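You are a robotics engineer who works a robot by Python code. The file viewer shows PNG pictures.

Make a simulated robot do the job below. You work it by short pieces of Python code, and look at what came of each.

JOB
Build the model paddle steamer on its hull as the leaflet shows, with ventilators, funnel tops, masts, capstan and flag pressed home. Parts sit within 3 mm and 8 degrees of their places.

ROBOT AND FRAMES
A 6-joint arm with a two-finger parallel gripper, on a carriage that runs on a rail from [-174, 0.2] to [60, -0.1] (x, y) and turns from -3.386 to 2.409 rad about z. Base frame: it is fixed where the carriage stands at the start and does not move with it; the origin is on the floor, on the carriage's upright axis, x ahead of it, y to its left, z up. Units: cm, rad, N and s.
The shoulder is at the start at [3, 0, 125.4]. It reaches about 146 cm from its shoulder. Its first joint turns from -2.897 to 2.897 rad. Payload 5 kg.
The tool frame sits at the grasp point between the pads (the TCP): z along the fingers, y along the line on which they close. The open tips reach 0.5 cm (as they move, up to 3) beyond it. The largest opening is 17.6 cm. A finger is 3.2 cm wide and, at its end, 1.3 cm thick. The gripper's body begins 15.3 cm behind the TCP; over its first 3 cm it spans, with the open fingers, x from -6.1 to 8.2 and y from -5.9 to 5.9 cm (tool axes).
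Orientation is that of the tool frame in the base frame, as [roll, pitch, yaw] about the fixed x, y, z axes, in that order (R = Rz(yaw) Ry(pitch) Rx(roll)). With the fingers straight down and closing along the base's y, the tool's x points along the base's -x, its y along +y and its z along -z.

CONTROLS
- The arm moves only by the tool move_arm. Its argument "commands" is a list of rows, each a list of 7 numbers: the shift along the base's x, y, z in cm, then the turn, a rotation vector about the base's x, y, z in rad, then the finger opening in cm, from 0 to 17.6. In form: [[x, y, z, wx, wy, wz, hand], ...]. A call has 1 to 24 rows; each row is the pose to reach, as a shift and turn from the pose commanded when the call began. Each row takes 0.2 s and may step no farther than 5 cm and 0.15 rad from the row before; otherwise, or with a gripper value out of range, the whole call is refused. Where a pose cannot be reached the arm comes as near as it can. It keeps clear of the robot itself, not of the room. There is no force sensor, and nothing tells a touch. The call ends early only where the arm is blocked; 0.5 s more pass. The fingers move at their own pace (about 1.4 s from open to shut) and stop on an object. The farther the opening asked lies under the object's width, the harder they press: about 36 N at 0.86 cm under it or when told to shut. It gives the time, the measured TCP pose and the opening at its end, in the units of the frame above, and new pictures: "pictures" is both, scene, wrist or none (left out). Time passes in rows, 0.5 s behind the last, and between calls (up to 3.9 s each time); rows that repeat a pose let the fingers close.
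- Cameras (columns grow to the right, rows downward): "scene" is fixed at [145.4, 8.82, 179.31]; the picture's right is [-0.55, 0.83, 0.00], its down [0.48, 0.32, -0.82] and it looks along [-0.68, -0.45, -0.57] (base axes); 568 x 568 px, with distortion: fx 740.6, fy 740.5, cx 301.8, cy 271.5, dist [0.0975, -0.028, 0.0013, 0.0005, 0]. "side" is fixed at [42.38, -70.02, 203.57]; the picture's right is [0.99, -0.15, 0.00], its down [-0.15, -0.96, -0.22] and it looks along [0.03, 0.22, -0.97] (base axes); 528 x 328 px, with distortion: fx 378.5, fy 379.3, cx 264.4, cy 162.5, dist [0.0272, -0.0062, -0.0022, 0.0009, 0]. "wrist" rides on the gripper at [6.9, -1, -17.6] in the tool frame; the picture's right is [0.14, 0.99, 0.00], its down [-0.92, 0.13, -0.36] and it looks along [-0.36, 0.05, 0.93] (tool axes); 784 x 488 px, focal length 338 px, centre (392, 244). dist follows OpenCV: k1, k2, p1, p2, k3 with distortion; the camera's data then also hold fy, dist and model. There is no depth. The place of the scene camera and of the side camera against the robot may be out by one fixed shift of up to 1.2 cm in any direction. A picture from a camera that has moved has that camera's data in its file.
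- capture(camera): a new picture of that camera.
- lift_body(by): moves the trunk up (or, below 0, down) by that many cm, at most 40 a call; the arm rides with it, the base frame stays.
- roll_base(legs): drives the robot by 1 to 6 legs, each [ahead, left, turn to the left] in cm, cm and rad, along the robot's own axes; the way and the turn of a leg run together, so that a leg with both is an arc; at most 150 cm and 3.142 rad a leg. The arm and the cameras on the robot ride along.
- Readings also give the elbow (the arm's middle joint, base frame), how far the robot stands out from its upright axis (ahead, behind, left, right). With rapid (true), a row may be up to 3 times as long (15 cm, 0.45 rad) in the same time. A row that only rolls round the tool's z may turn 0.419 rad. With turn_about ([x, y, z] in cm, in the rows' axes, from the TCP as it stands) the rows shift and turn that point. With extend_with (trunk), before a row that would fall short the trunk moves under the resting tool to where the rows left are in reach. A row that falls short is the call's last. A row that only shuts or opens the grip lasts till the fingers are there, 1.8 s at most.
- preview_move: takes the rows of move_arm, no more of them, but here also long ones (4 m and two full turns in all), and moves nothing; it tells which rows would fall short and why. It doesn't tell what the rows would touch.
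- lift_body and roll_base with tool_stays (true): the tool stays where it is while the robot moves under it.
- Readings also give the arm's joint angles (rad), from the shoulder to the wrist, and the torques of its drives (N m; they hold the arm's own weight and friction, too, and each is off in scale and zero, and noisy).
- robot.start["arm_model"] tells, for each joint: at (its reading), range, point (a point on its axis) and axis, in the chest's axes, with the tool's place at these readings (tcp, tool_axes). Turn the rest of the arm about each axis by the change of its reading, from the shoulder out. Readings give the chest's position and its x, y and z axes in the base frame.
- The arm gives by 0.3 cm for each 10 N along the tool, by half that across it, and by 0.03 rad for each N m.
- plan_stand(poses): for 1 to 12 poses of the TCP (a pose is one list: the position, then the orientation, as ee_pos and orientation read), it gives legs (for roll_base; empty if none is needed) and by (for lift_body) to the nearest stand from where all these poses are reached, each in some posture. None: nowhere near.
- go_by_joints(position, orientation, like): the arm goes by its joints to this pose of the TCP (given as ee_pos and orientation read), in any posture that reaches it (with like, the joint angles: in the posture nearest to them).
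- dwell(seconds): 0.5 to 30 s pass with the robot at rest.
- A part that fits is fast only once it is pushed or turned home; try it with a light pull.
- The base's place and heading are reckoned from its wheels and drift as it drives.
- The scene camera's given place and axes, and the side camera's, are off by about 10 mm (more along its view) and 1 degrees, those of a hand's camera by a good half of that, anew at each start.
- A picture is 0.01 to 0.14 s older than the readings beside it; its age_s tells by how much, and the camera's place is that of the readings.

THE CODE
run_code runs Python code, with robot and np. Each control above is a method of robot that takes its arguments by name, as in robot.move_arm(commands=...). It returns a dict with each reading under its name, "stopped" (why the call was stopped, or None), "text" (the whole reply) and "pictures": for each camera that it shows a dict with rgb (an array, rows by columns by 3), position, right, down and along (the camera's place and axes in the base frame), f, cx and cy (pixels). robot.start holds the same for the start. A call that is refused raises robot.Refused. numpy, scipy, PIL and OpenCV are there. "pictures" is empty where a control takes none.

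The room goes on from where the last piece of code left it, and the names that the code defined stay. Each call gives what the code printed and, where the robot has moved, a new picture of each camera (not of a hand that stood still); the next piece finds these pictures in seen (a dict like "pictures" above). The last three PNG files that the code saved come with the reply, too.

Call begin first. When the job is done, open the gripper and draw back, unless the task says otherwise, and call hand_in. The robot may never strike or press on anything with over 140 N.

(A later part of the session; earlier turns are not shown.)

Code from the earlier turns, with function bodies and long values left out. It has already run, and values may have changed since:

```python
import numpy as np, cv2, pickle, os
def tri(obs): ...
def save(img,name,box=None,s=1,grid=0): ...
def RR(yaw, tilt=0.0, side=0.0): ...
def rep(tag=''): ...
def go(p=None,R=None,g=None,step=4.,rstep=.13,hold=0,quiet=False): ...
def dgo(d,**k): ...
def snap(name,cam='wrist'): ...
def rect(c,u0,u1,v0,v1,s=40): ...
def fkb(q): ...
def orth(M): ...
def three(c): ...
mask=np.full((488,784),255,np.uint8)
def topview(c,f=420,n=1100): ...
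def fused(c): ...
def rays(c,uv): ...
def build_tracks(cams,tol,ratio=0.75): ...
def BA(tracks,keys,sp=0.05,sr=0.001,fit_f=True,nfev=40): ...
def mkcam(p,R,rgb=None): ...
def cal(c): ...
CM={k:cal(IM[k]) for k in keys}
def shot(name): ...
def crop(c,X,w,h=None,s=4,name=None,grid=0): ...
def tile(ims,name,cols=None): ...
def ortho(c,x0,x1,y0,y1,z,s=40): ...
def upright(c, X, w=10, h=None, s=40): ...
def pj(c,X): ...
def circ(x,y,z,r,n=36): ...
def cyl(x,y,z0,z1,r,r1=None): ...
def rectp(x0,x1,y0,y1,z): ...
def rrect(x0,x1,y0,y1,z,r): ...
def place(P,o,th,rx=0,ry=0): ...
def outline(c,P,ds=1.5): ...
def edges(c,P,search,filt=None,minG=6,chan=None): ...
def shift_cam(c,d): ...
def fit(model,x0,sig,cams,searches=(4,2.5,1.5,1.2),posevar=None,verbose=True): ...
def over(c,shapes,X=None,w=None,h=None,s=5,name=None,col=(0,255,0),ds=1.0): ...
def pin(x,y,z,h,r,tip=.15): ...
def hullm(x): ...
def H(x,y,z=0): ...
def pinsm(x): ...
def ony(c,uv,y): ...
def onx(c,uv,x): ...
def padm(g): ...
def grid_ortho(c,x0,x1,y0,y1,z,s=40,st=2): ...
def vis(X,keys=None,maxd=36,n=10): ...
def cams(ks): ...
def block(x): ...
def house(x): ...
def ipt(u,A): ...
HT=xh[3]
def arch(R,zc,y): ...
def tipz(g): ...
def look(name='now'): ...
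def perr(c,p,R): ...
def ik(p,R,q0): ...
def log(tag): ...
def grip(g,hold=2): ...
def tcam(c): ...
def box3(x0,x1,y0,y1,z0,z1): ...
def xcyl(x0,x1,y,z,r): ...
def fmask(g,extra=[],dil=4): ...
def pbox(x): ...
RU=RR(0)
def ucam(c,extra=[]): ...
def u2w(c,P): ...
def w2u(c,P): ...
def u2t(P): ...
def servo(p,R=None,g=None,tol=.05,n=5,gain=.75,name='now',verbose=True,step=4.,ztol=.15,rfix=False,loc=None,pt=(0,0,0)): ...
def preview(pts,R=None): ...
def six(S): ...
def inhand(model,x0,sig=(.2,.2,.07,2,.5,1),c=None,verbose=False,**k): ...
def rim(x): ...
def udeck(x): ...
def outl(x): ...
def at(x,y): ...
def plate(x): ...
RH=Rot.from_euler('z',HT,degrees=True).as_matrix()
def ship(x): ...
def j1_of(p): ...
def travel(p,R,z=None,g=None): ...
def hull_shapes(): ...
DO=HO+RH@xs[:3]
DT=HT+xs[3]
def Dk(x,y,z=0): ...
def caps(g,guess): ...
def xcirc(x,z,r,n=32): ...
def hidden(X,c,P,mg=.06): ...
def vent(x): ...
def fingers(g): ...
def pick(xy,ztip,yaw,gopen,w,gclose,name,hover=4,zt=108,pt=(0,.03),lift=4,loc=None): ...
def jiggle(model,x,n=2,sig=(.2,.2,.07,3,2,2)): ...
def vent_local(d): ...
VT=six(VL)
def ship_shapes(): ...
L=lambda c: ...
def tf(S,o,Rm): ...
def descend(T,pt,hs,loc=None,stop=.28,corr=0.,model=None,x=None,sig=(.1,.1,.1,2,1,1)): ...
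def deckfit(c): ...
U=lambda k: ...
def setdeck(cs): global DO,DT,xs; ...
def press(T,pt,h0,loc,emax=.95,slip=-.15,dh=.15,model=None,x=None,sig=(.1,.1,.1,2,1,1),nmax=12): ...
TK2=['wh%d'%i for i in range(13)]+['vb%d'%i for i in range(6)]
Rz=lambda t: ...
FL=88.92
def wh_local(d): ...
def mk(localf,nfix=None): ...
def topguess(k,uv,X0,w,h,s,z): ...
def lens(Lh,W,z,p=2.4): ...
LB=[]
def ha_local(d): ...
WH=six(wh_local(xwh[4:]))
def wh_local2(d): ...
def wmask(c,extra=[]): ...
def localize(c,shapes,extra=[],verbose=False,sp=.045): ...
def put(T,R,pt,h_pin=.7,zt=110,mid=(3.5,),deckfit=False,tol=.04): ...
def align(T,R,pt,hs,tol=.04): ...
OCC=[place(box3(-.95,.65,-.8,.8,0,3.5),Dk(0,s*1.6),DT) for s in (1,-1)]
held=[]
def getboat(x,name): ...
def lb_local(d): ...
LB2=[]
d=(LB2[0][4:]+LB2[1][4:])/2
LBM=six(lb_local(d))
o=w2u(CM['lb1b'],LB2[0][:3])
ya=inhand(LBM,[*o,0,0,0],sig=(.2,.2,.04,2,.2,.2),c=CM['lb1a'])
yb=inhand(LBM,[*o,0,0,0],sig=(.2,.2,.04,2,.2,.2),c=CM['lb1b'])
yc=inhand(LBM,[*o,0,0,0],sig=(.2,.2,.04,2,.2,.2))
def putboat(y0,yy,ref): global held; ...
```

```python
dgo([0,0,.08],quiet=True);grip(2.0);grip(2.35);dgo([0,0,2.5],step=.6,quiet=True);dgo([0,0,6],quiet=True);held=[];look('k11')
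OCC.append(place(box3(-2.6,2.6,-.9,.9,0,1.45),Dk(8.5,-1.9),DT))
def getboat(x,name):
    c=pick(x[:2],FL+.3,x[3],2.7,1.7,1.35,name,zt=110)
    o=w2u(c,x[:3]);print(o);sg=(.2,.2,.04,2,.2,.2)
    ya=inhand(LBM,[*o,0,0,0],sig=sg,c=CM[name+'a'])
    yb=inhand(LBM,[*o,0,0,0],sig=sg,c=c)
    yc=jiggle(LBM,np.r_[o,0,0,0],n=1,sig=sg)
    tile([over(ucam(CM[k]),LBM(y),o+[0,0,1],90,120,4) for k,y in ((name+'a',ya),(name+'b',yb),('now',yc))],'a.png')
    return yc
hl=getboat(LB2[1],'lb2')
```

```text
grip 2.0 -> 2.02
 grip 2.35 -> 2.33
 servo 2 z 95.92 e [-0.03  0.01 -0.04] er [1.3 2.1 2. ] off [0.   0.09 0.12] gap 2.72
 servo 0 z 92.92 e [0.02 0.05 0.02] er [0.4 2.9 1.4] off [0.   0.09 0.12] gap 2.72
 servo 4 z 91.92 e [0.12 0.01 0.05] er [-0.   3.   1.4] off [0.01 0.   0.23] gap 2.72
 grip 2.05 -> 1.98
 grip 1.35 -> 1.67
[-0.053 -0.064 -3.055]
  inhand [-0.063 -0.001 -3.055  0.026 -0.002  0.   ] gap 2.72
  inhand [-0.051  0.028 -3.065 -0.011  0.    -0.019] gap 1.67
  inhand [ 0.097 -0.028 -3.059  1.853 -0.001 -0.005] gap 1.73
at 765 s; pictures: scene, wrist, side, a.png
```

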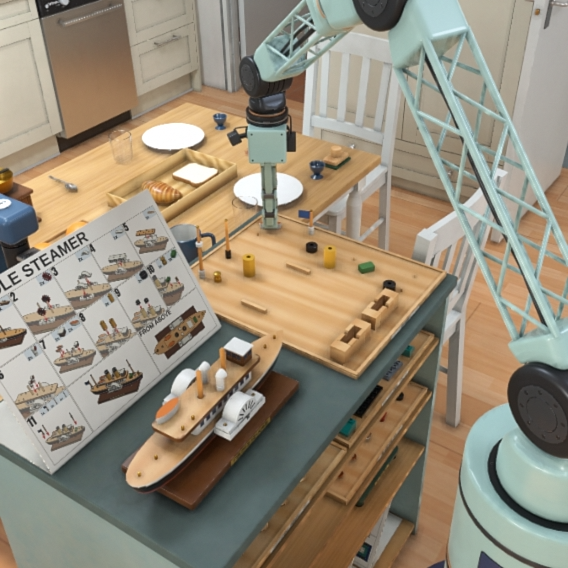

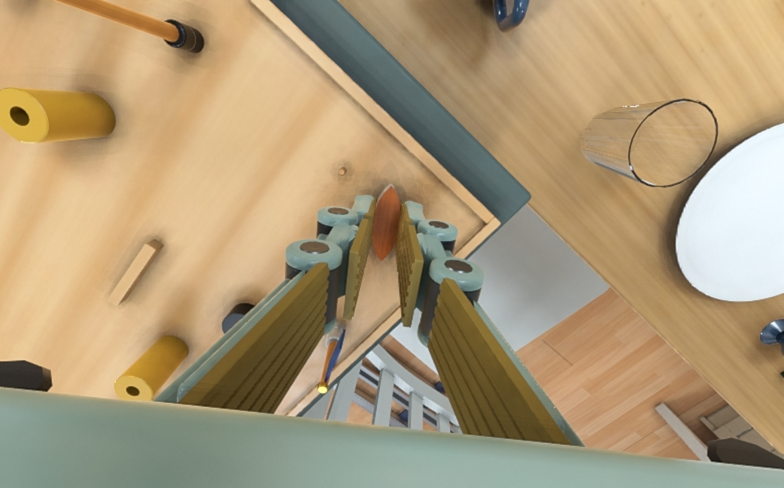

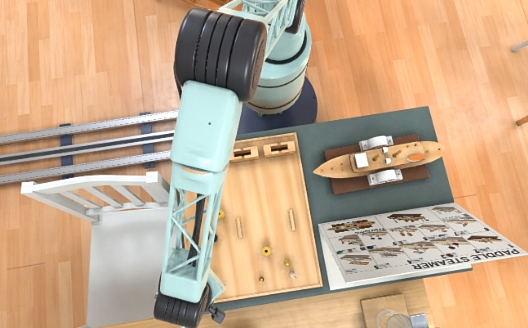

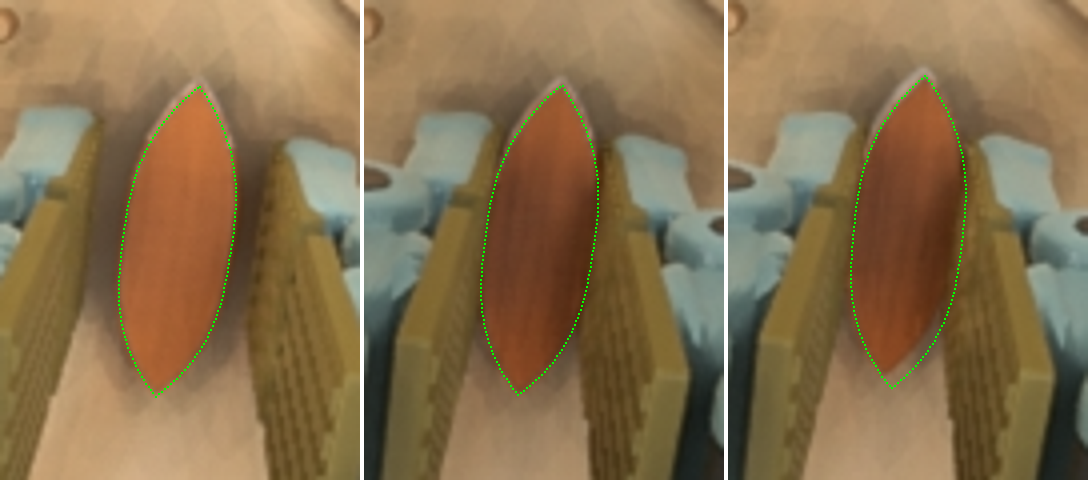

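```python
y=inhand(LBM,[.1,0,-3.4,0,0,0],sig=(.3,.3,.5,3,8,5),searches=(5,4,2.5,1.5,1.2));print(u2w(CM['now'],y[:3]))
dgo([0,0,-.15],quiet=True);grip(2.05);grip(2.7);dgo([0,0,2.5],step=.6,hold=1,quiet=True);c=look();c['mask']=fmask(c['gap'])
x=fit(LBM,[*LB2[1][:4],0,0],[.4,.4,.02,5,.2,.2],[c],searches=(7,5,4,2.5,1.5,1.2))
over(c,LBM(x),x[:3],120,120,4,'a.png')
```

```text
inhand [ 0.021  0.074 -3.685  0.005  2.035 -1.609] gap 1.73
[ 25.894 -76.928  89.   ]
 grip 2.05 -> 1.99
 grip 2.7 -> 2.7
fit [ 25.814 -77.011  88.914 -56.501   0.001  -0.022] 
 sd [0.011 0.017 0.02  0.318 0.2   0.198] n 76 med 0.48
at 769 s; pictures: scene, wrist, side, a.png
```

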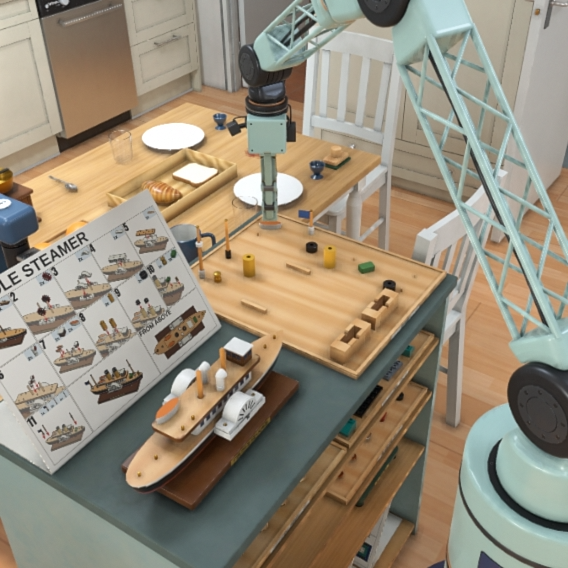

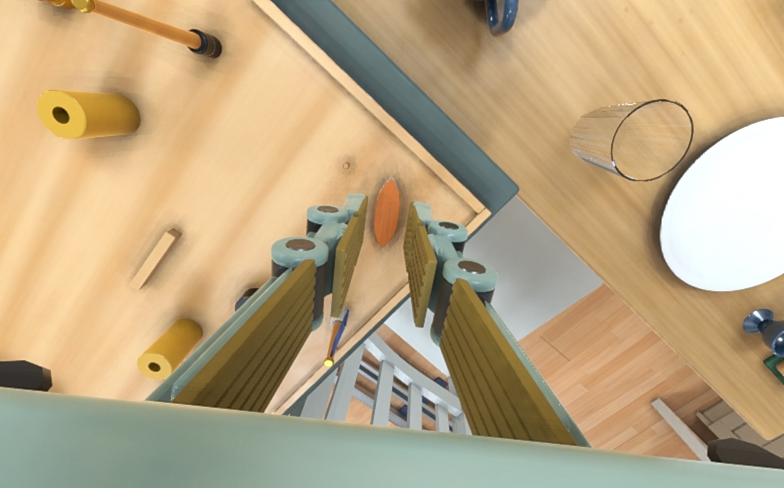

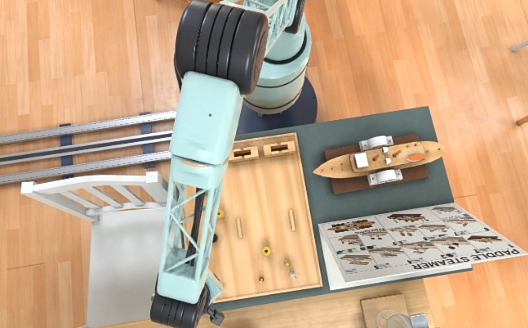

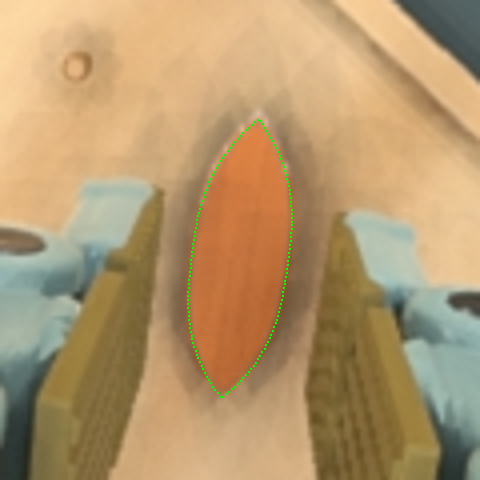

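```python
xx=np.r_[x[:2],FL,x[3]];R=RR(xx[3]);z=FL+.2+tipz(1.7);pt0=(0,.03,0)
servo([*xx[:2],z+1],R,step=1,tol=.06,pt=pt0,n=3)
servo([*xx[:2],z],step=.5,tol=.05,ztol=.1,pt=pt0,n=5,name='lb2a')
grip(2.05);grip(1.35);c=look('lb2b');o=w2u(c,xx[:3]);print(o);sg=(.2,.2,.04,2,.2,.2)
ya=inhand(LBM,[*o,0,0,0],sig=sg,c=CM['lb2a']);yb=inhand(LBM,[*o,0,0,0],sig=sg,c=c)
hl=jiggle(LBM,yb,n=4,sig=sg)
tile([over(ucam(CM[k]),LBM(y),o+[0,0,1],90,120,4) for k,y in (('lb2a',ya),('lb2b',yb),('now',hl))],'a.png')
```

```text
servo 2 z 92.82 e [0.02 0.07 0.07] er [ 0.   2.6 -4.4] off [0.07 0.08 0.23] gap 2.7
 servo 4 z 91.82 e [0.07 0.04 0.06] er [ 0.7  2.3 -3.2] off [0.22 0.07 0.16] gap 2.7
 grip 2.05 -> 1.98
 grip 1.35 -> 1.71
[-0.048 -0.004 -2.853]
  inhand [-0.034  0.025 -2.849 -0.239 -0.001  0.004] gap 2.7
  inhand [-0.042  0.036 -2.863  0.117  0.001 -0.023] gap 1.71
  inhand [-0.046  0.034 -2.875  0.137  0.003 -0.051] gap 1.71
  inhand [-0.047  0.033 -2.886  0.165  0.005 -0.076] gap 1.71
  inhand [-0.05   0.032 -2.898  0.165  0.007 -0.103] gap 1.71
  inhand [-0.052  0.033 -2.906  0.159  0.01  -0.12 ] gap 1.71
at 786 s; pictures: scene, wrist, side, a.png
```

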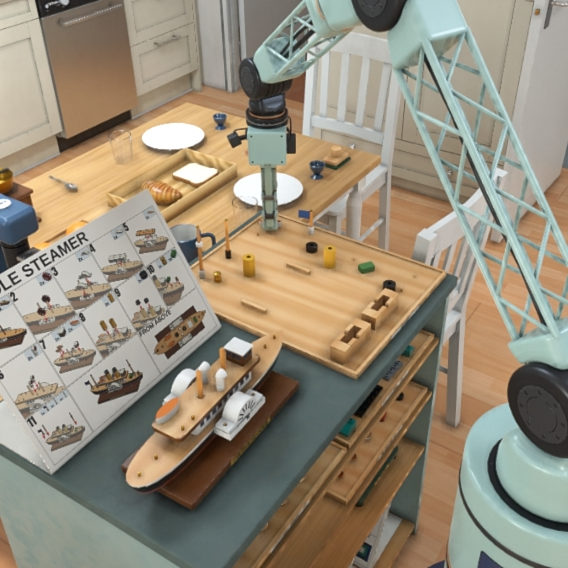

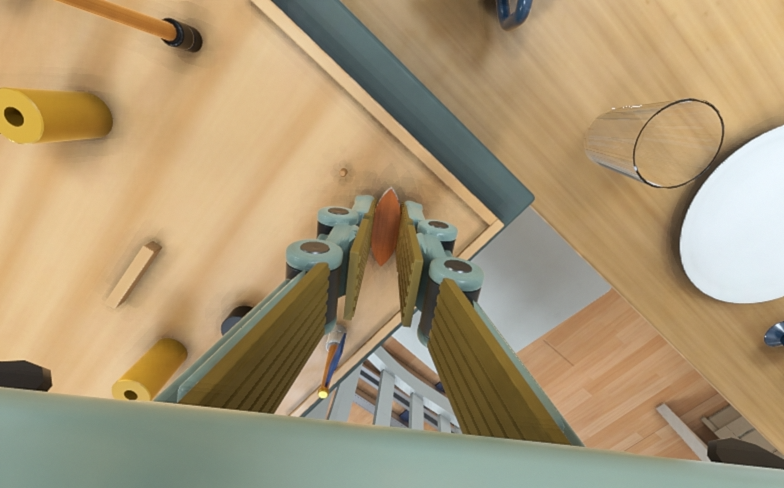

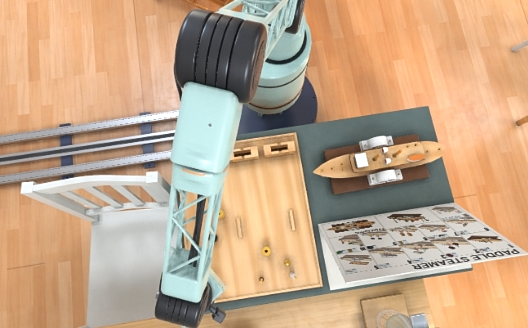

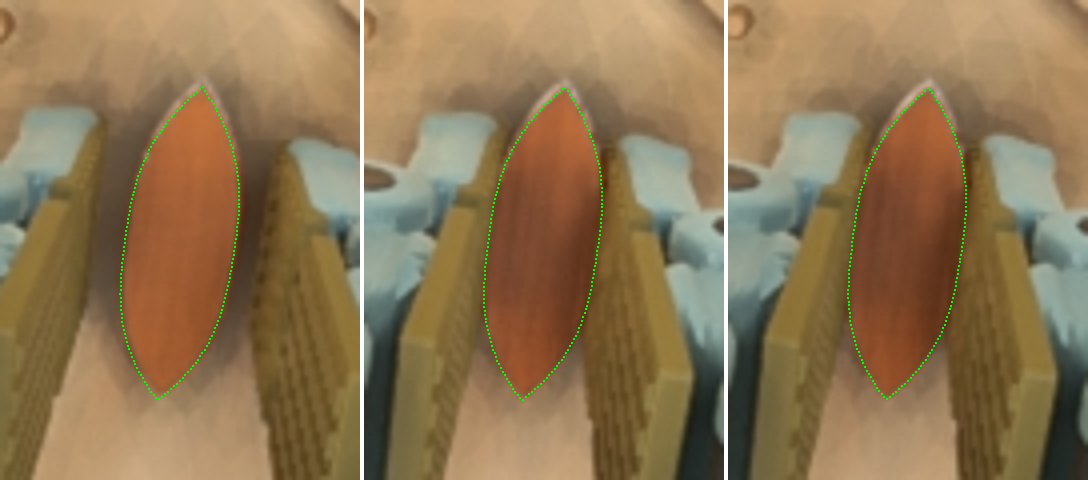

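```python
cs_=putboat(np.array([-.045,.034,-2.87,.15,0,0]),1.9,'k11')
```

```text
deck [-0.004 -0.059  3.163  0.14  -0.083  0.058]
 servo 1 z 101.21 e [ 0.03 -0.04 -0.04] er [ 1.5 -2.7  1.9] off [0.27 0.   0.1 ] gap 1.71
 servo 1 z 98.76 e [-0.   -0.02 -0.06] er [ 2.2 -3.9  1.2] off [ 0.17 -0.04  0.1 ] gap 1.71
  inhand [-0.052  0.034 -2.878  0.138  0.002 -0.072] gap 1.71
  h 0.75 real 0.71 e [-0.01 -0.02 -0.04] er [ 1.7 -3.7  1.4] g 1.71 tq [-35. -18.] hand [-0.05  0.04 -2.88  0.09  0.   -0.07]
  h 0.55 real 0.52 e [ 0.04 -0.12 -0.03] er [ 2.9 -3.1  3.2] g 1.71 tq [-35. -18.] hand [-0.05  0.04 -2.88  0.1   0.   -0.07]
  h 0.40 real 0.41 e [ 0.02 -0.01  0.01] er [ 2.4 -2.7  3.6] g 1.71 tq [-33. -16.] hand [-0.05  0.04 -2.88  0.11  0.   -0.06]
  h 0.25 real 0.25 e [ 0.01 -0.03 -0.  ] er [ 2.2 -3.6  4. ] g 1.71 tq [-35. -17.] hand [-0.05  0.04 -2.88  0.1   0.   -0.06]
  h 0.10 real 0.15 e [ 0.02 -0.02  0.05] er [ 1.7 -4.8  3.8] g 1.71 tq [-34. -16.] hand [-0.05  0.04 -2.87  0.05  0.   -0.03]
  h -0.02 real 0.15 e [ 0.02 -0.03  0.17] er [ 1.8 -4.7  3.8] g 1.71 tq [-33. -17.] hand [-0.05  0.04 -2.87  0.08  0.   -0.04]
  contact
at 802 s; pictures: scene, wrist, side, a.png
```

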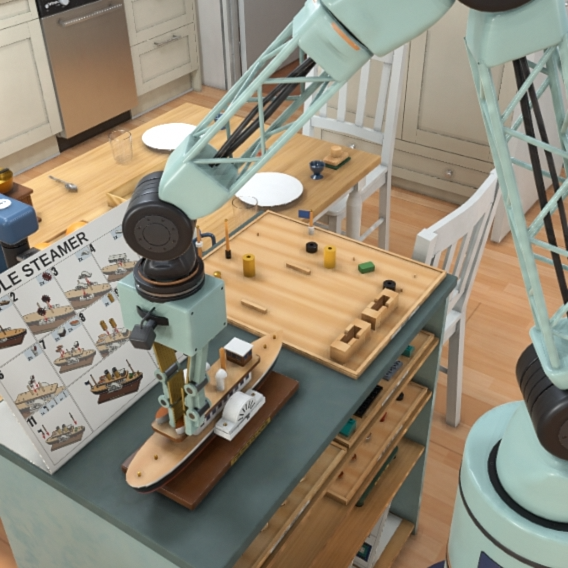

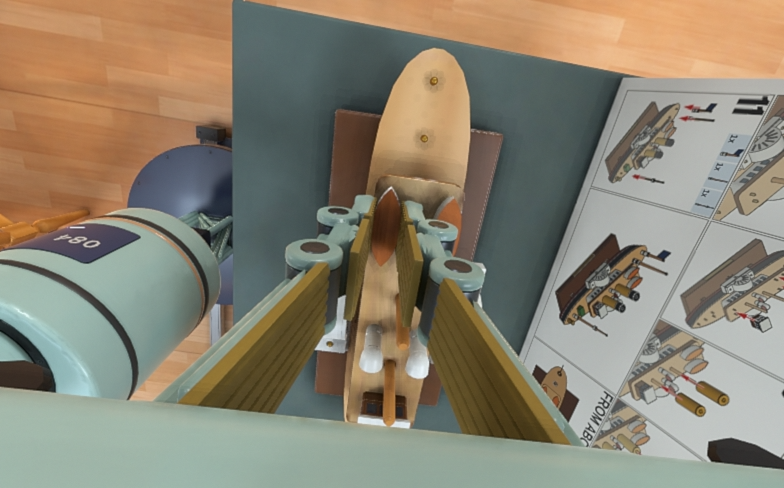

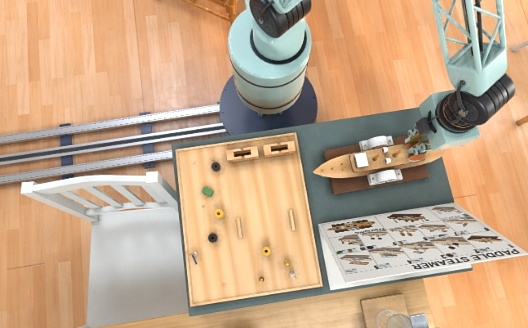

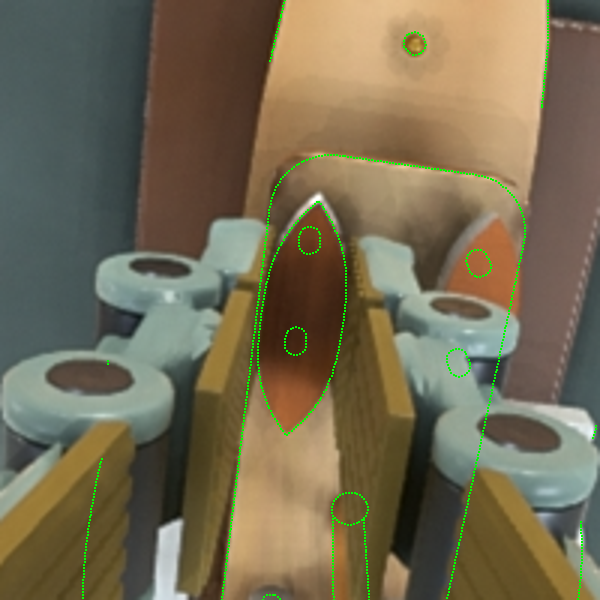

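```python
dgo([0,0,.08],quiet=True);grip(2.0);grip(2.35);dgo([0,0,2.5],step=.6,quiet=True);dgo([0,0,6],quiet=True);held=[]
OCC.append(place(box3(-2.6,2.6,-.9,.9,0,1.45),Dk(8.5,1.9),DT))
go(g=17.6,quiet=True)
for i,(p,R) in enumerate([([88,-50,106.5],RR(0,15)),([86,-48,107],RR(90)),([84,-46,106.5],RR(90,20)),([86,-50,106.5],RR(180)),([74,-50,106.5],RR(180,20))]):
    go(p,R,hold=2,quiet=True);look('m%d'%i)
mc=[localize(CM['m%d'%i],ship_shapes()) for i in range(5)];setdeck(mc);mc=fit.cams
for c in mc: c['mask']=mask
def chk(model,T,th,cs):
    x=fit(model,[*T,th,0,0],[.2,.2,.3,4,2,2],cs,verbose=False);print(np.round((x[:3]-T)@RH,2),np.round([x[3]-th,x[4],x[5]],1),'sd z %.2f'%fit.sd[2]);return x
R_=[chk(LBM,Dk(8.5,1.9),DT,mc),chk(LBM,Dk(8.5,-1.9),DT,mc),chk(WH,Dk(-7.4,0),DT,mc),chk(VT,Dk(0,1.6),DT+180,mc),chk(VT,Dk(0,-1.6),DT+180,mc)]
save(upright(CM['m2'],Dk(1,0,1),26,16,50),'b.png')
def tube_local(d):
    r,h,rh=d
    return [cyl(0,0,0,h,r),circ(0,0,h,rh)]
def tube(x): return tf(tube_local(x[3:]),np.array(x[:3]),np.eye(3))
FU=[];ims=[]
for g0,h in (([31.35,-57.55],4.4),([42.95,-69.8],4.4),([32.9,-42.6],1.6),([28.6,-63.8],1.6)):
    o=g0+[FL];ks=vis([*g0,FL+h/2],TK2+['t0','t1','t2','t3','t4','t5','t6','t7','t8','t9','t10','t11','u4','u5','u6','u7','u8','u9'],n=12)
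    x=fit(tube,o+[1.25,h,.44],[.4,.4,.03,.2,.4,.1],cams(ks),posevar=.04,searches=(7,5,4,2.5,1.5,1.2));FU.append(x);ims+=[over(c,tube(x),[*g0,FL+h/2],100,100,2.5) for c in fit.cams[:4]]
tile(ims,'a.png',4)
```

```text
grip 2.0 -> 1.99
 grip 2.35 -> 2.39
deck [ 0.059 -0.021  3.171 -0.371 -0.063  0.062]
[-0.04 -0.04  0.05] [ 0.3 -0.8  0.5] sd z 0.01
[-0.12 -0.13  0.1 ] [ 1.2 -3.3  0.8] sd z 0.01
[ 0.02 -0.03 -0.01] [-0.4 -0.  -0.2] sd z 0.01
[-0.01  0.    0.07] [-0.   0.  -0.1] sd z 0.01
[-0.01 -0.01  0.08] [ 1.   0.4 -0.3] sd z 0.01
fit [ 31.605 -57.355  88.907   1.268   4.464   0.427] 
 sd [0.015 0.015 0.021 0.003 0.012 0.003] n 1451 med 0.21
fit [ 43.429 -69.934  88.931   1.241   3.547   0.477] 
 sd [0.02  0.02  0.026 0.005 0.027 0.012] n 517 med 0.27
fit [ 32.27  -42.552  88.924   1.332   1.346   1.334] 
 sd [0.015 0.014 0.024 0.003 0.014 0.002] n 1635 med 0.09
fit [ 28.625 -63.809  88.918   1.321   1.41    0.407] 
 sd [0.015 0.014 0.023 0.003 0.014 0.004] n 1117 med 0.14
at 819 s; pictures: scene, wrist, side, b.png, a.png
```

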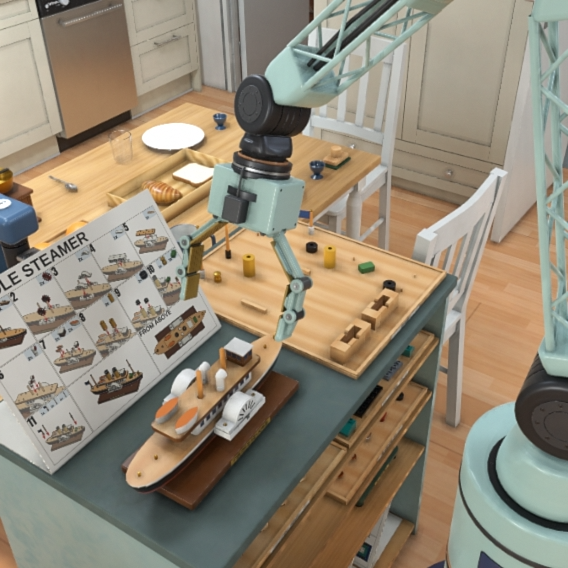

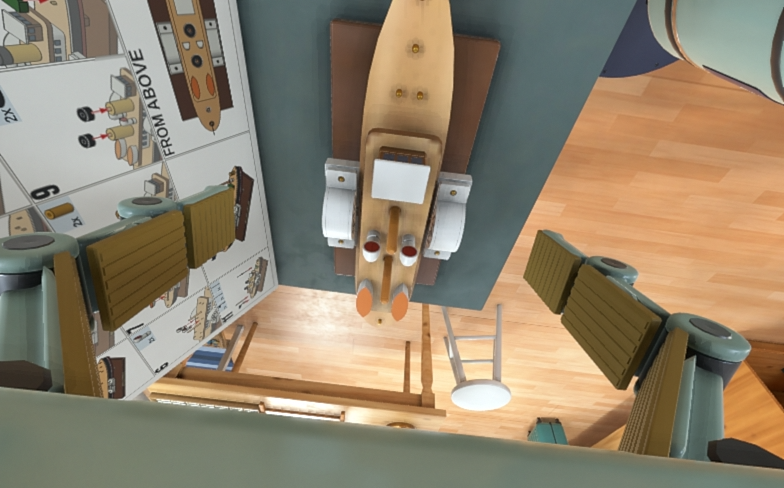

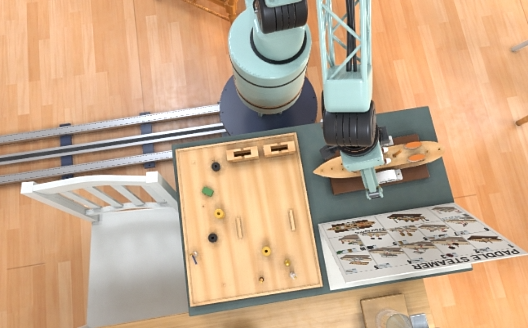

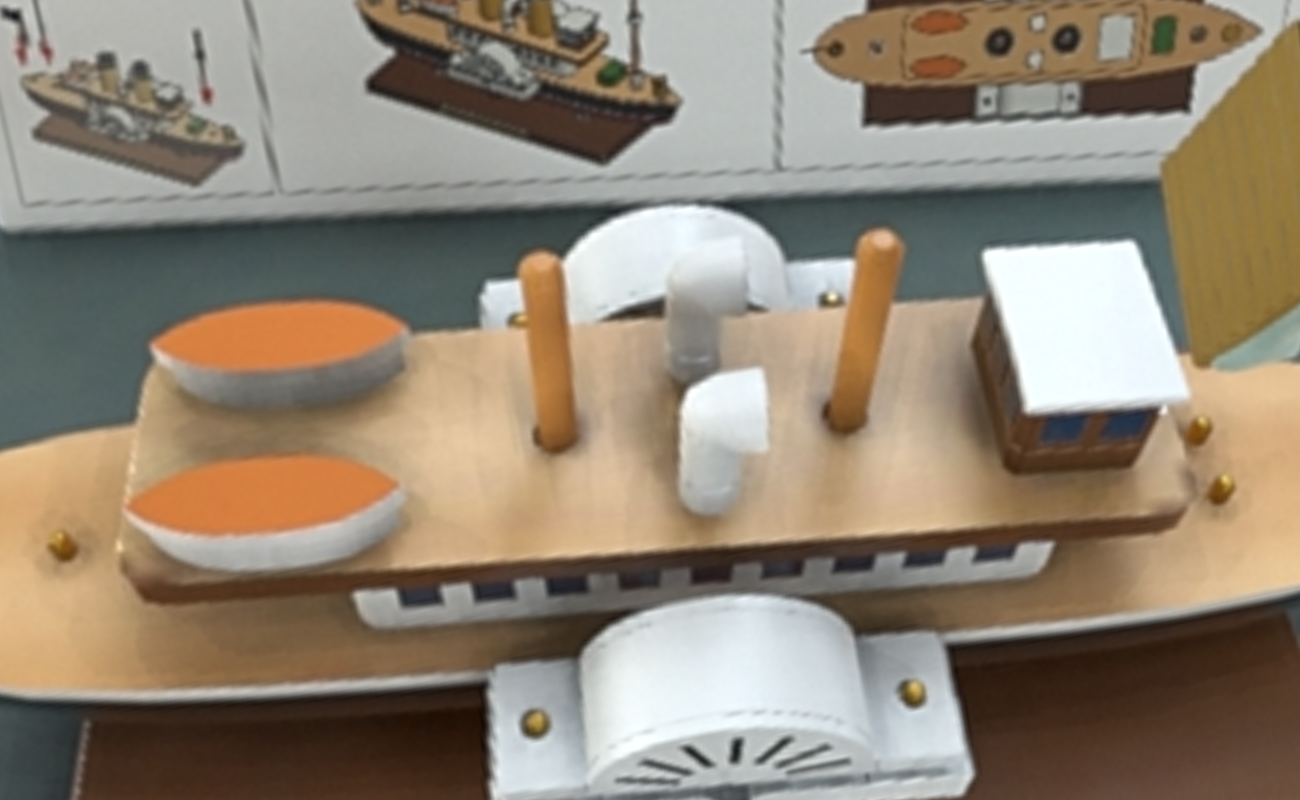

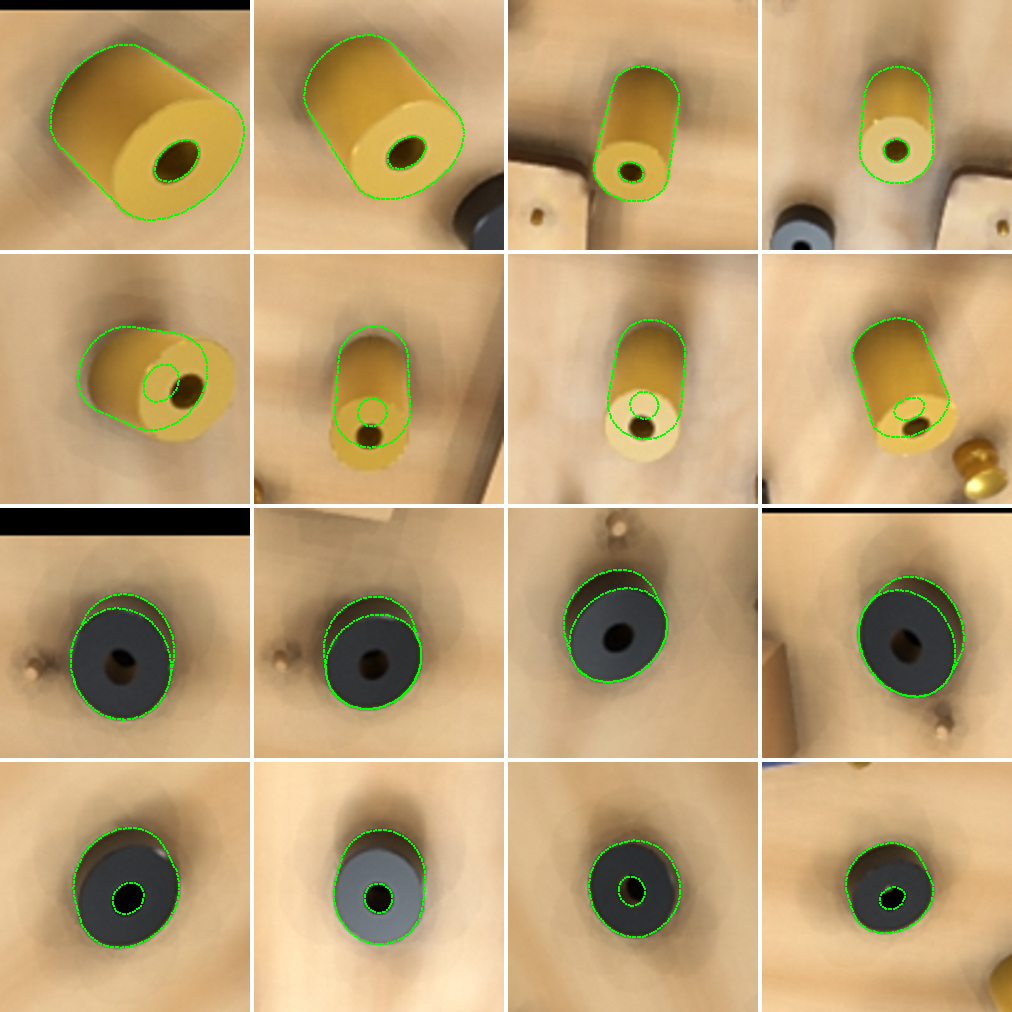

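```python
ks=['t2','t3','t4','t5','t10','t11','u5','u6','u7','u8','wh9','wh10','wh11','wh12']
X,e=tri([(CM['t5'],(150+920/2.4-.5,502/2.4-.5)),(CM['t7'],(100+587/2.4-.5,865/2.4-.5))]);print(X,e)
FU[1]=fit(tube,[X[0],X[1],FL,1.27,X[2]-FL,.43],[.2,.2,.03,.1,.2,.05],cams(vis(X,ks)),posevar=.04)
FU[2]=fit(tube,[*FU[2][:3],1.32,1.38,.42],[.2,.2,.03,.1,.2,.02],cams(vis(FU[2][:3],TK2)),posevar=.04)
FN=six(tube_local([1.268,4.46,.427]))
def getround(x,M,ztip,w,name,yaw,gopen=None,under=.35,pt=(0,.03),n=3,zt=110):
    c=pick(x[:2],ztip,yaw,gopen or w+1.1,w,w-under,name,zt=zt,pt=pt)
    o=w2u(c,x[:3]);print(o);sg=(.2,.2,.04,.01,.3,.3)
    ya=inhand(M,[*o,0,0,0],sig=sg,c=CM[name+'a'])
    yb=inhand(M,[*o,0,0,0],sig=sg,c=c)
    dgo([0,0,.5],step=.2,quiet=True)
    for i in range(n):
        for d in ([.2,0,.2],[-.2,0,-.2]): dgo(d,step=.1,quiet=True)
        look();yc=inhand(M,yb,sig=(.2,.2,.2,.01,1,1))
    tile([over(ucam(CM[k]),M(y),o+[0,0,1.5],100,110,4) for k,y in ((name+'a',ya),(name+'b',yb),('now',yc))],'a.png')
    return yb
hf=getround(FU[0],FN,FL+2.2,2.54,'f1',0)
```

```text
[ 43.563 -70.052  93.348] [0.01, 0.01]
fit [ 43.623 -70.064  88.925   1.271   4.476   0.425] 
 sd [0.017 0.017 0.026 0.004 0.018 0.004] n 999 med 0.2
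fit [ 32.276 -42.55   88.917   1.323   1.421   0.408] 
 sd [0.016 0.015 0.024 0.003 0.017 0.004] n 975 med 0.12
 servo 1 z 97.87 e [-0.03 -0.04 -0.1 ] er [-2.  -4.6  1.6] off [0.08 0.2  0.  ] gap 3.56
 servo 1 z 94.87 e [-0.02  0.01 -0.03] er [ 0.2 -5.6  1.6] off [-0.01  0.13  0.  ] gap 3.56
 servo 4 z 93.87 e [ 0.12 -0.08 -0.02] er [-0.1 -5.3  2. ] off [0.13 0.11 0.08] gap 3.56
 grip 2.89 -> 2.85
 grip 2.19 -> 2.6
[-0.147  0.11  -4.942]
  inhand [-0.051  0.06  -4.926  0.     0.032  0.052] gap 3.56
  inhand [-0.056  0.024 -4.944  0.    -0.049  0.096] gap 2.6
  inhand [-0.047  0.021 -4.911  0.    -0.121  0.197] gap 2.6
  inhand [-0.048  0.02  -4.914  0.    -0.146  0.182] gap 2.6
  inhand [-0.047  0.019 -4.909  0.    -0.159  0.207] gap 2.6
at 841 s; pictures: scene, wrist, side, a.png
```

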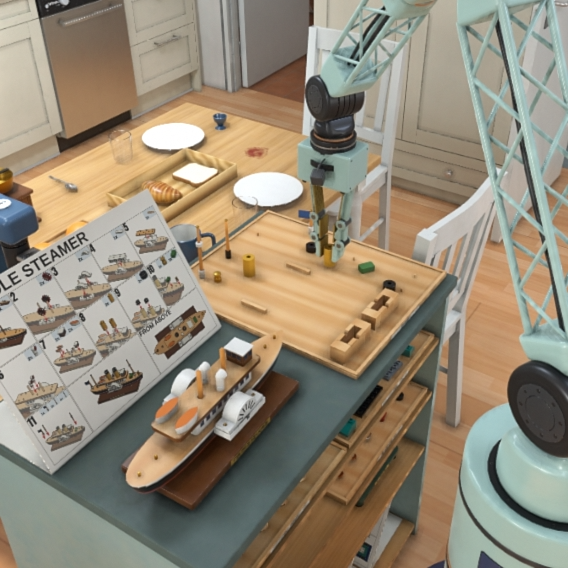

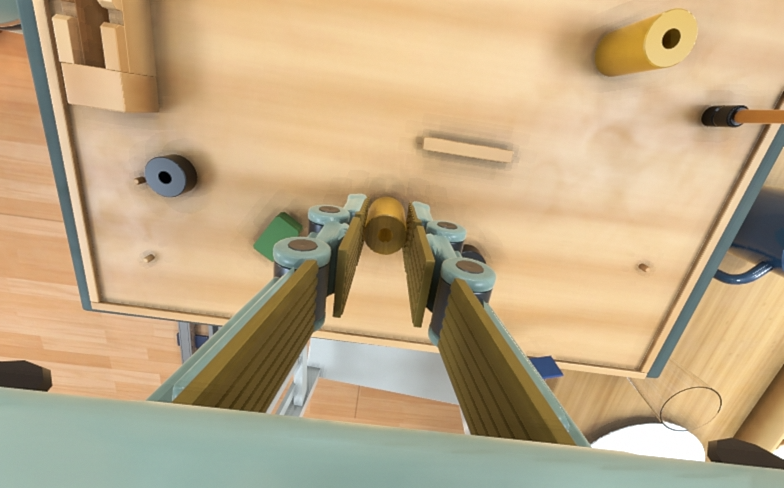

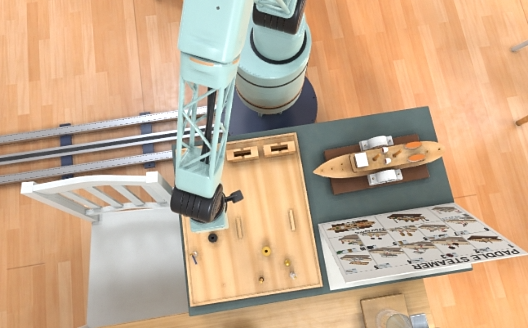

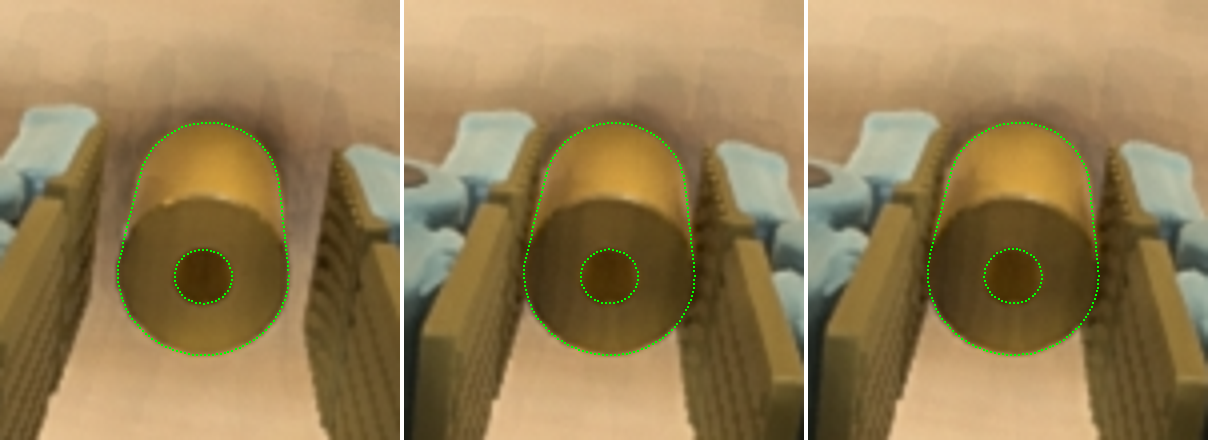

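```python
def putfunnel(y0,xr):
    global held
    dgo([0,0,4],step=.6,quiet=True);look();assert CM['now']['gap']>2.45
    pt=np.array(y0[:3]);sg_=(.2,.2,.04,.01,.3,.3);R=RR(HT);T=H(xr,0,3.16)
    held=[u2t(cyl(pt[0],pt[1],pt[2],pt[2]+4.5,1.35))]
    put(T,R,pt,mid=(6,),zt=111)
    c=align(T,R,pt,(7,5.9));y=inhand(FN,y0,sig=sg_)
    over(c,ship_shapes()+tf(FN(y),c['p'],c['R']@RU.T),T+[0,0,5],200,200,3,'a.png')
    if np.abs(c['e'][:2]).max()<.06 and np.abs(y[:2]-pt[:2]).max()<.06:
        return descend(T,pt,[5.6,5.35,5.1,4.8,4.4,3.8,3.1,2.4,1.7,1.0,.5,.2,0,-.12],L,corr=.4,model=FN,x=y0,stop=.3,sig=(.2,.2,.2,.01,1,1))
cs_=putfunnel(np.array([-.053,.024,-4.94,0,0,0]),-3)
```

```text
servo 1 z 104.71 e [-0.06 -0.02  0.  ] er [-3.2  1.3  0.4] off [0.   0.   0.15] gap 2.6
 servo 2 z 103.61 e [-0.03  0.02 -0.05] er [-4.   1.3  0.5] off [0.18 0.16 0.15] gap 2.6
  inhand [-0.058  0.027 -4.946 -0.    -0.039  0.062] gap 2.6
  h 5.60 real 5.59 e [ 0.06  0.08 -0.01] er [-3.8  1.2  0.7] g 2.6 tq [-30. -19.] hand [-0.06  0.01 -4.96 -0.   -0.26  0.03]
  h 5.35 real 5.32 e [-0.04  0.02 -0.03] er [-3.4  0.7  0.3] g 2.6 tq [-29. -18.] hand [-0.06  0.02 -4.97 -0.   -0.2   0.02]
  h 5.10 real 5.12 e [-0.03  0.01  0.02] er [-3.6  1.2  0.7] g 2.6 tq [-28. -19.] hand [-0.06  0.01 -4.97  0.   -0.32 -0.02]
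  h 4.80 real 4.73 e [-0.01  0.06 -0.07] er [-6.1 -1.2  0.7] g 2.6 tq [-28. -17.] hand [-0.03  0.02 -4.99  0.   -0.15 -0.84]
  h 4.40 real 4.34 e [ 0.    0.06 -0.06] er [-3.1  1.6  0.7] g 2.6 tq [-31. -20.] hand [-0.03  0.02 -4.98 -0.   -0.15 -0.85]
  h 3.80 real 3.76 e [ 0.05 -0.04 -0.04] er [-3.2  1.3  0.7] g 2.6 tq [-31. -18.] hand [-0.05  0.03 -5.   -0.   -0.   -0.65]
  h 3.10 real 3.02 e [-0.01 -0.07 -0.08] er [-3.3  0.9  0.5] g 2.6 tq [-30. -18.] hand [-0.04  0.03 -4.98  0.   -0.06 -0.75]
  h 2.40 real 2.45 e [-0.03  0.02  0.05] er [-3.7 -0.2  0.6] g 2.6 tq [-31. -17.] hand [-0.04  0.04 -4.96 -0.    0.2  -0.67]
  h 1.70 real 1.74 e [-0.02  0.02  0.04] er [-2.9  1.7  0.9] g 2.6 tq [-31. -16.] hand [-0.    0.04 -4.84  0.    0.08 -0.72]
  h 1.00 real 0.96 e [-0.03 -0.06 -0.04] er [-3.7  1.1  0.5] g 2.6 tq [-32. -18.] hand [ 0.01  0.03 -4.71 -0.   -0.03 -0.1 ]
  h 0.50 real 0.43 e [ 0.06 -0.03 -0.07] er [-2.7  1.7  0.9] g 2.6 tq [-30. -17.] hand [-0.    0.03 -4.82 -0.    0.37 -0.81]
  h 0.20 real 0.12 e [ 0.06 -0.03 -0.08] er [-2.8  2.   0.5] g 2.6 tq [-33. -18.] hand [-0.02  0.04 -4.86  0.   -0.46 -0.85]
  h 0.00 real 0.06 e [-0.03 -0.02  0.06] er [-3.   0.   0.5] g 2.6 tq [-30. -17.] hand [-0.    0.03 -4.7   0.   -0.07  0.19]
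  h -0.12 real 0.04 e [-0.04 -0.02  0.16] er [-2.7  1.5  0.5] g 2.6 tq [-28. -14.] hand [-0.01  0.03 -4.72 -0.   -0.24 -0.04]
at 863 s; pictures: scene, wrist, side, a.png
```

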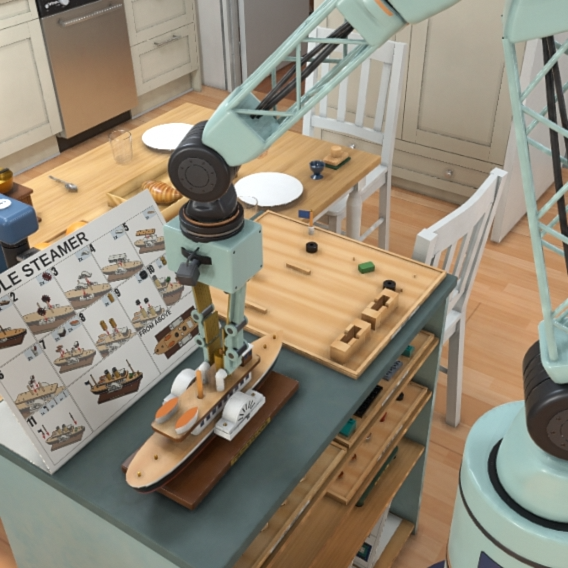

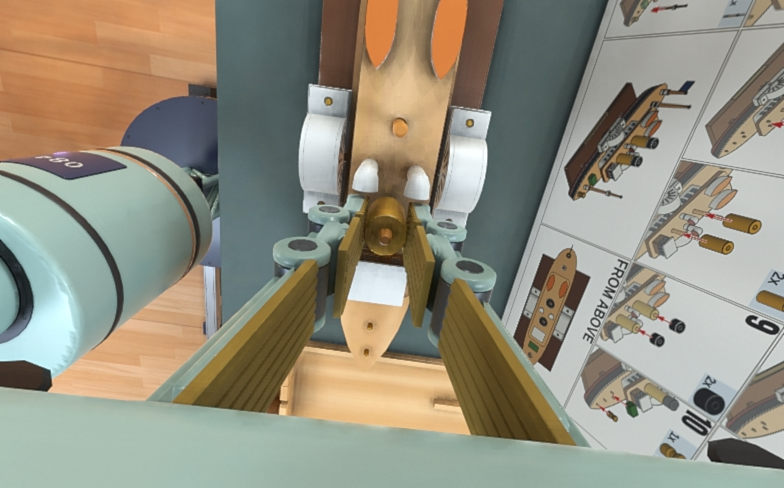

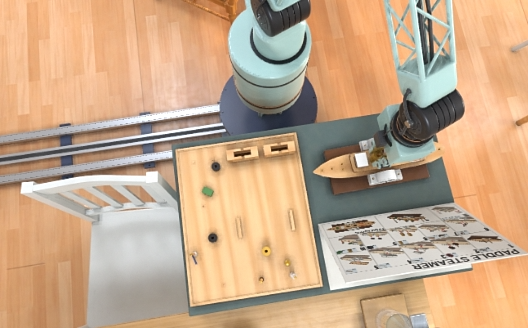

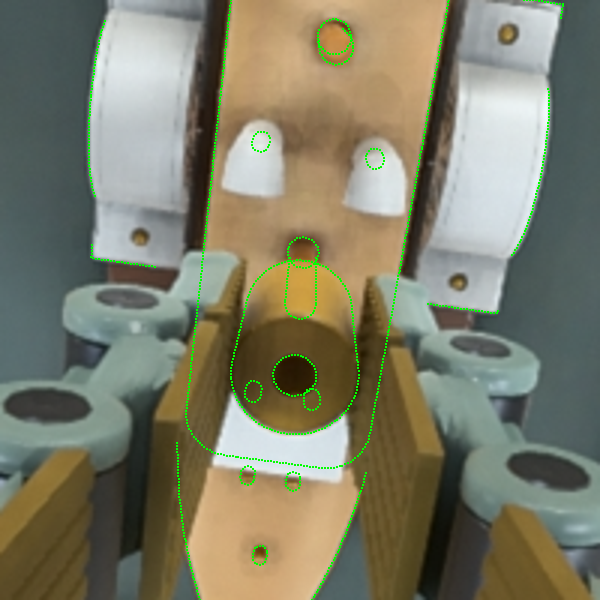

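```python
dgo([0,0,.1],quiet=True);grip(2.9);grip(3.4);dgo([0,0,4],step=.7,quiet=True);dgo([0,0,4],quiet=True);held=[]
OCC.append(cyl(*H(-3,0)[:2],DO[2],DO[2]+4.5,1.3))
hf=getround(FU[1],FN,FL+2.2,2.54,'f2',15,n=3,zt=111)
```

```text
grip 2.9 -> 2.92
 grip 3.4 -> 3.41
 servo 2 z 97.87 e [-0.    0.02 -0.02] er [ 4.8  3.4 -2.8] off [-0.13  0.09  0.1 ] gap 3.62
 servo 2 z 94.87 e [-0.05  0.06 -0.  ] er [ 6.   2.7 -3.7] off [-0.04  0.15  0.2 ] gap 3.62
 servo 1 z 93.87 e [-0.04  0.02 -0.07] er [ 6.3  2.3 -2.7] off [0.05 0.03 0.12] gap 3.62
 grip 2.89 -> 2.85
 grip 2.19 -> 2.55
[ 0.029  0.011 -4.882]
  inhand [ 0.112  0.006 -4.868  0.    -0.27  -0.08 ] gap 3.62
  inhand [ 0.096  0.036 -4.88   0.     0.005 -0.083] gap 2.55
  inhand [ 0.067  0.063 -4.932  0.     0.388  0.023] gap 2.55
  inhand [ 0.068  0.065 -4.937  0.     0.382 -0.033] gap 2.55
  inhand [ 0.069  0.058 -4.945  0.     0.306 -0.108] gap 2.55
at 886 s; pictures: scene, wrist, side, a.png
```

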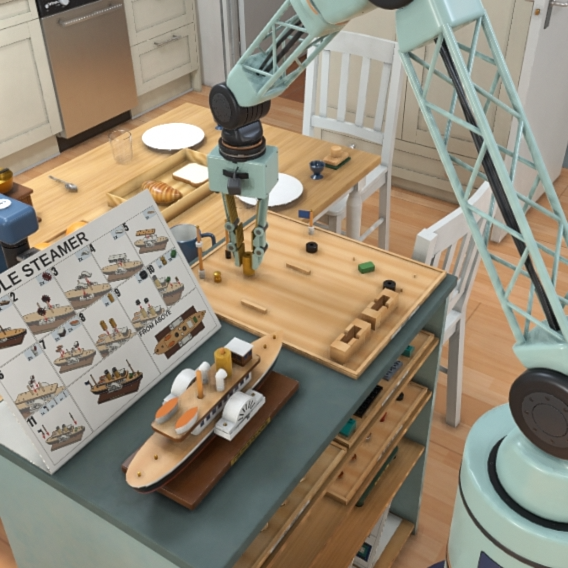

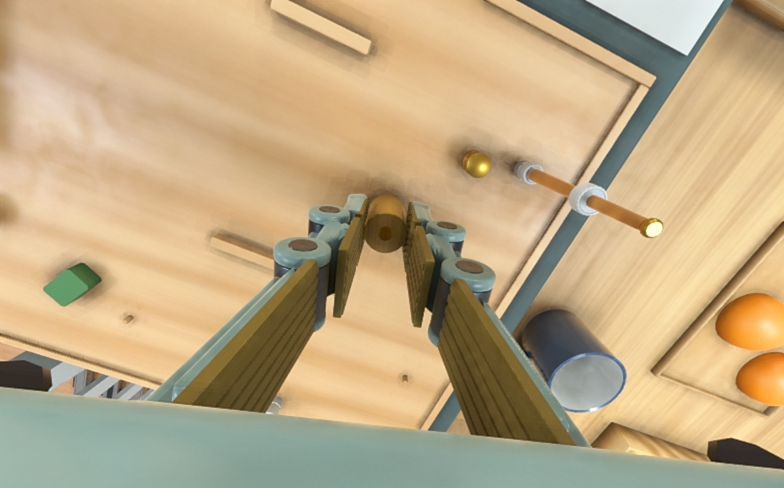

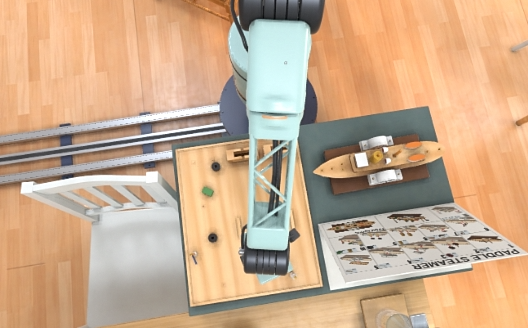

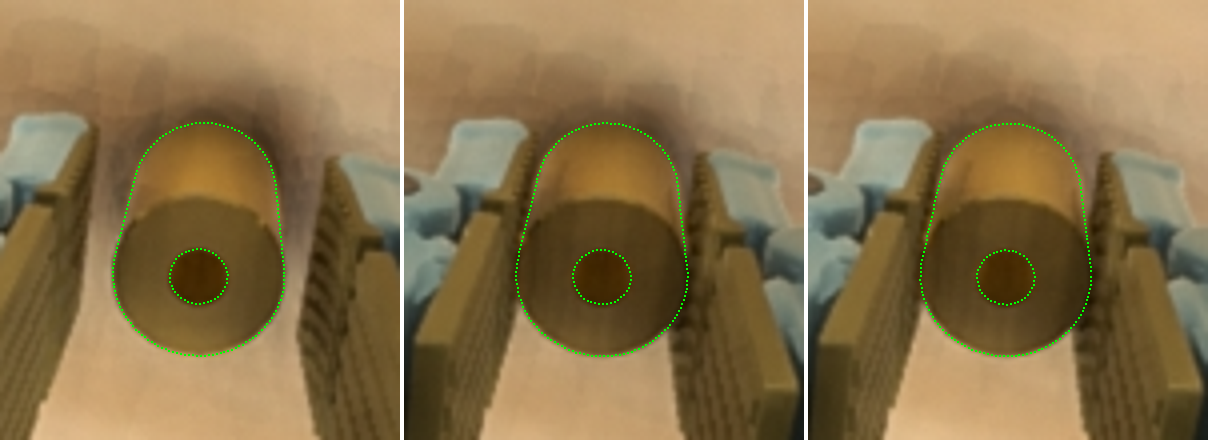

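```python
cs_=putfunnel(np.array([.08,.04,-4.9,0,0,0]),3)
```

```text
servo 3 z 104.71 e [-0.    0.07  0.03] er [ 0.5 -0.9 -2.8] off [0.12 0.13 0.19] gap 2.55
 servo 7 z 103.61 e [ 0.01  0.06 -0.05] er [ 1.  -1.5 -2.9] off [0.11 0.04 0.1 ] gap 2.55
  inhand [ 0.092  0.035 -4.898 -0.    -0.013 -0.155] gap 2.55
  h 5.60 real 5.54 e [ 0.02  0.05 -0.06] er [ 0.8 -1.2 -2.9] g 2.55 tq [-32. -17.] hand [ 0.09  0.04 -4.9  -0.   -0.03 -0.27]
  h 5.35 real 5.24 e [ 0.02  0.05 -0.11] er [ 1.  -0.6 -2.9] g 2.55 tq [-32. -19.] hand [ 0.1   0.03 -4.89 -0.   -0.04 -0.25]
  h 5.10 real 5.13 e [ 0.   -0.04  0.03] er [ 0.8 -1.7 -2.9] g 2.55 tq [-31. -19.] hand [ 0.1   0.04 -4.89 -0.    0.04 -0.31]
  h 4.80 real 4.82 e [0.07 0.01 0.02] er [ 2.  -0.3 -2.9] g 2.55 tq [-34. -19.] hand [ 0.12  0.04 -4.86 -0.    0.06 -0.56]
  h 4.40 real 4.41 e [ 0.01 -0.06  0.01] er [ 1.6 -1.2 -2.9] g 2.55 tq [-33. -20.] hand [ 0.12  0.04 -4.85 -0.   -0.02 -0.5 ]
  h 3.80 real 3.83 e [-0.05  0.02  0.03] er [ 0.9 -1.3 -3. ] g 2.55 tq [-32. -19.] hand [ 0.11  0.03 -4.82 -0.   -0.1  -0.4 ]
  h 3.10 real 3.10 e [ 0.07  0.03 -0.  ] er [ 1.  -1.  -2.9] g 2.55 tq [-32. -17.] hand [ 0.1   0.04 -4.88 -0.    0.05 -0.52]
  h 2.40 real 2.37 e [-0.   -0.04 -0.03] er [ 1.3 -1.1 -2.9] g 2.55 tq [-34. -19.] hand [ 0.12  0.03 -4.83 -0.    0.01 -0.41]
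  h 1.70 real 1.67 e [-0.01  0.05 -0.03] er [ 1.3 -0.9 -2.8] g 2.55 tq [-33. -18.] hand [ 0.12  0.03 -4.81  0.    0.06 -0.17]
  h 1.00 real 0.89 e [-0.05  0.   -0.11] er [ 1.6 -2.  -2.8] g 2.55 tq [-34. -17.] hand [ 0.1   0.03 -4.88 -0.    0.16 -0.26]
  h 0.50 real 0.44 e [-0.05 -0.01 -0.06] er [ 1.2 -2.1 -3.1] g 2.55 tq [-34. -18.] hand [ 0.11  0.03 -4.86 -0.   -0.31  0.34]
  h 0.20 real 0.32 e [ 0.02 -0.06  0.12] er [ 1.7 -0.7 -2.7] g 2.55 tq [-33. -20.] hand [ 0.11  0.03 -4.84  0.   -0.2   0.11]
  h 0.00 real 0.10 e [ 0.02 -0.06  0.1 ] er [ 1.8 -1.4 -2.8] g 2.55 tq [-33. -18.] hand [ 0.14  0.03 -4.72  0.   -0.68 -0.16]
  h -0.12 real 0.09 e [ 0.02 -0.06  0.21] er [ 1.6 -1.7 -2.6] g 2.55 tq [-31. -16.] hand [ 0.13  0.03 -4.73  0.   -0.7  -0.23]
  contact
at 912 s; pictures: scene, wrist, side, a.png
```

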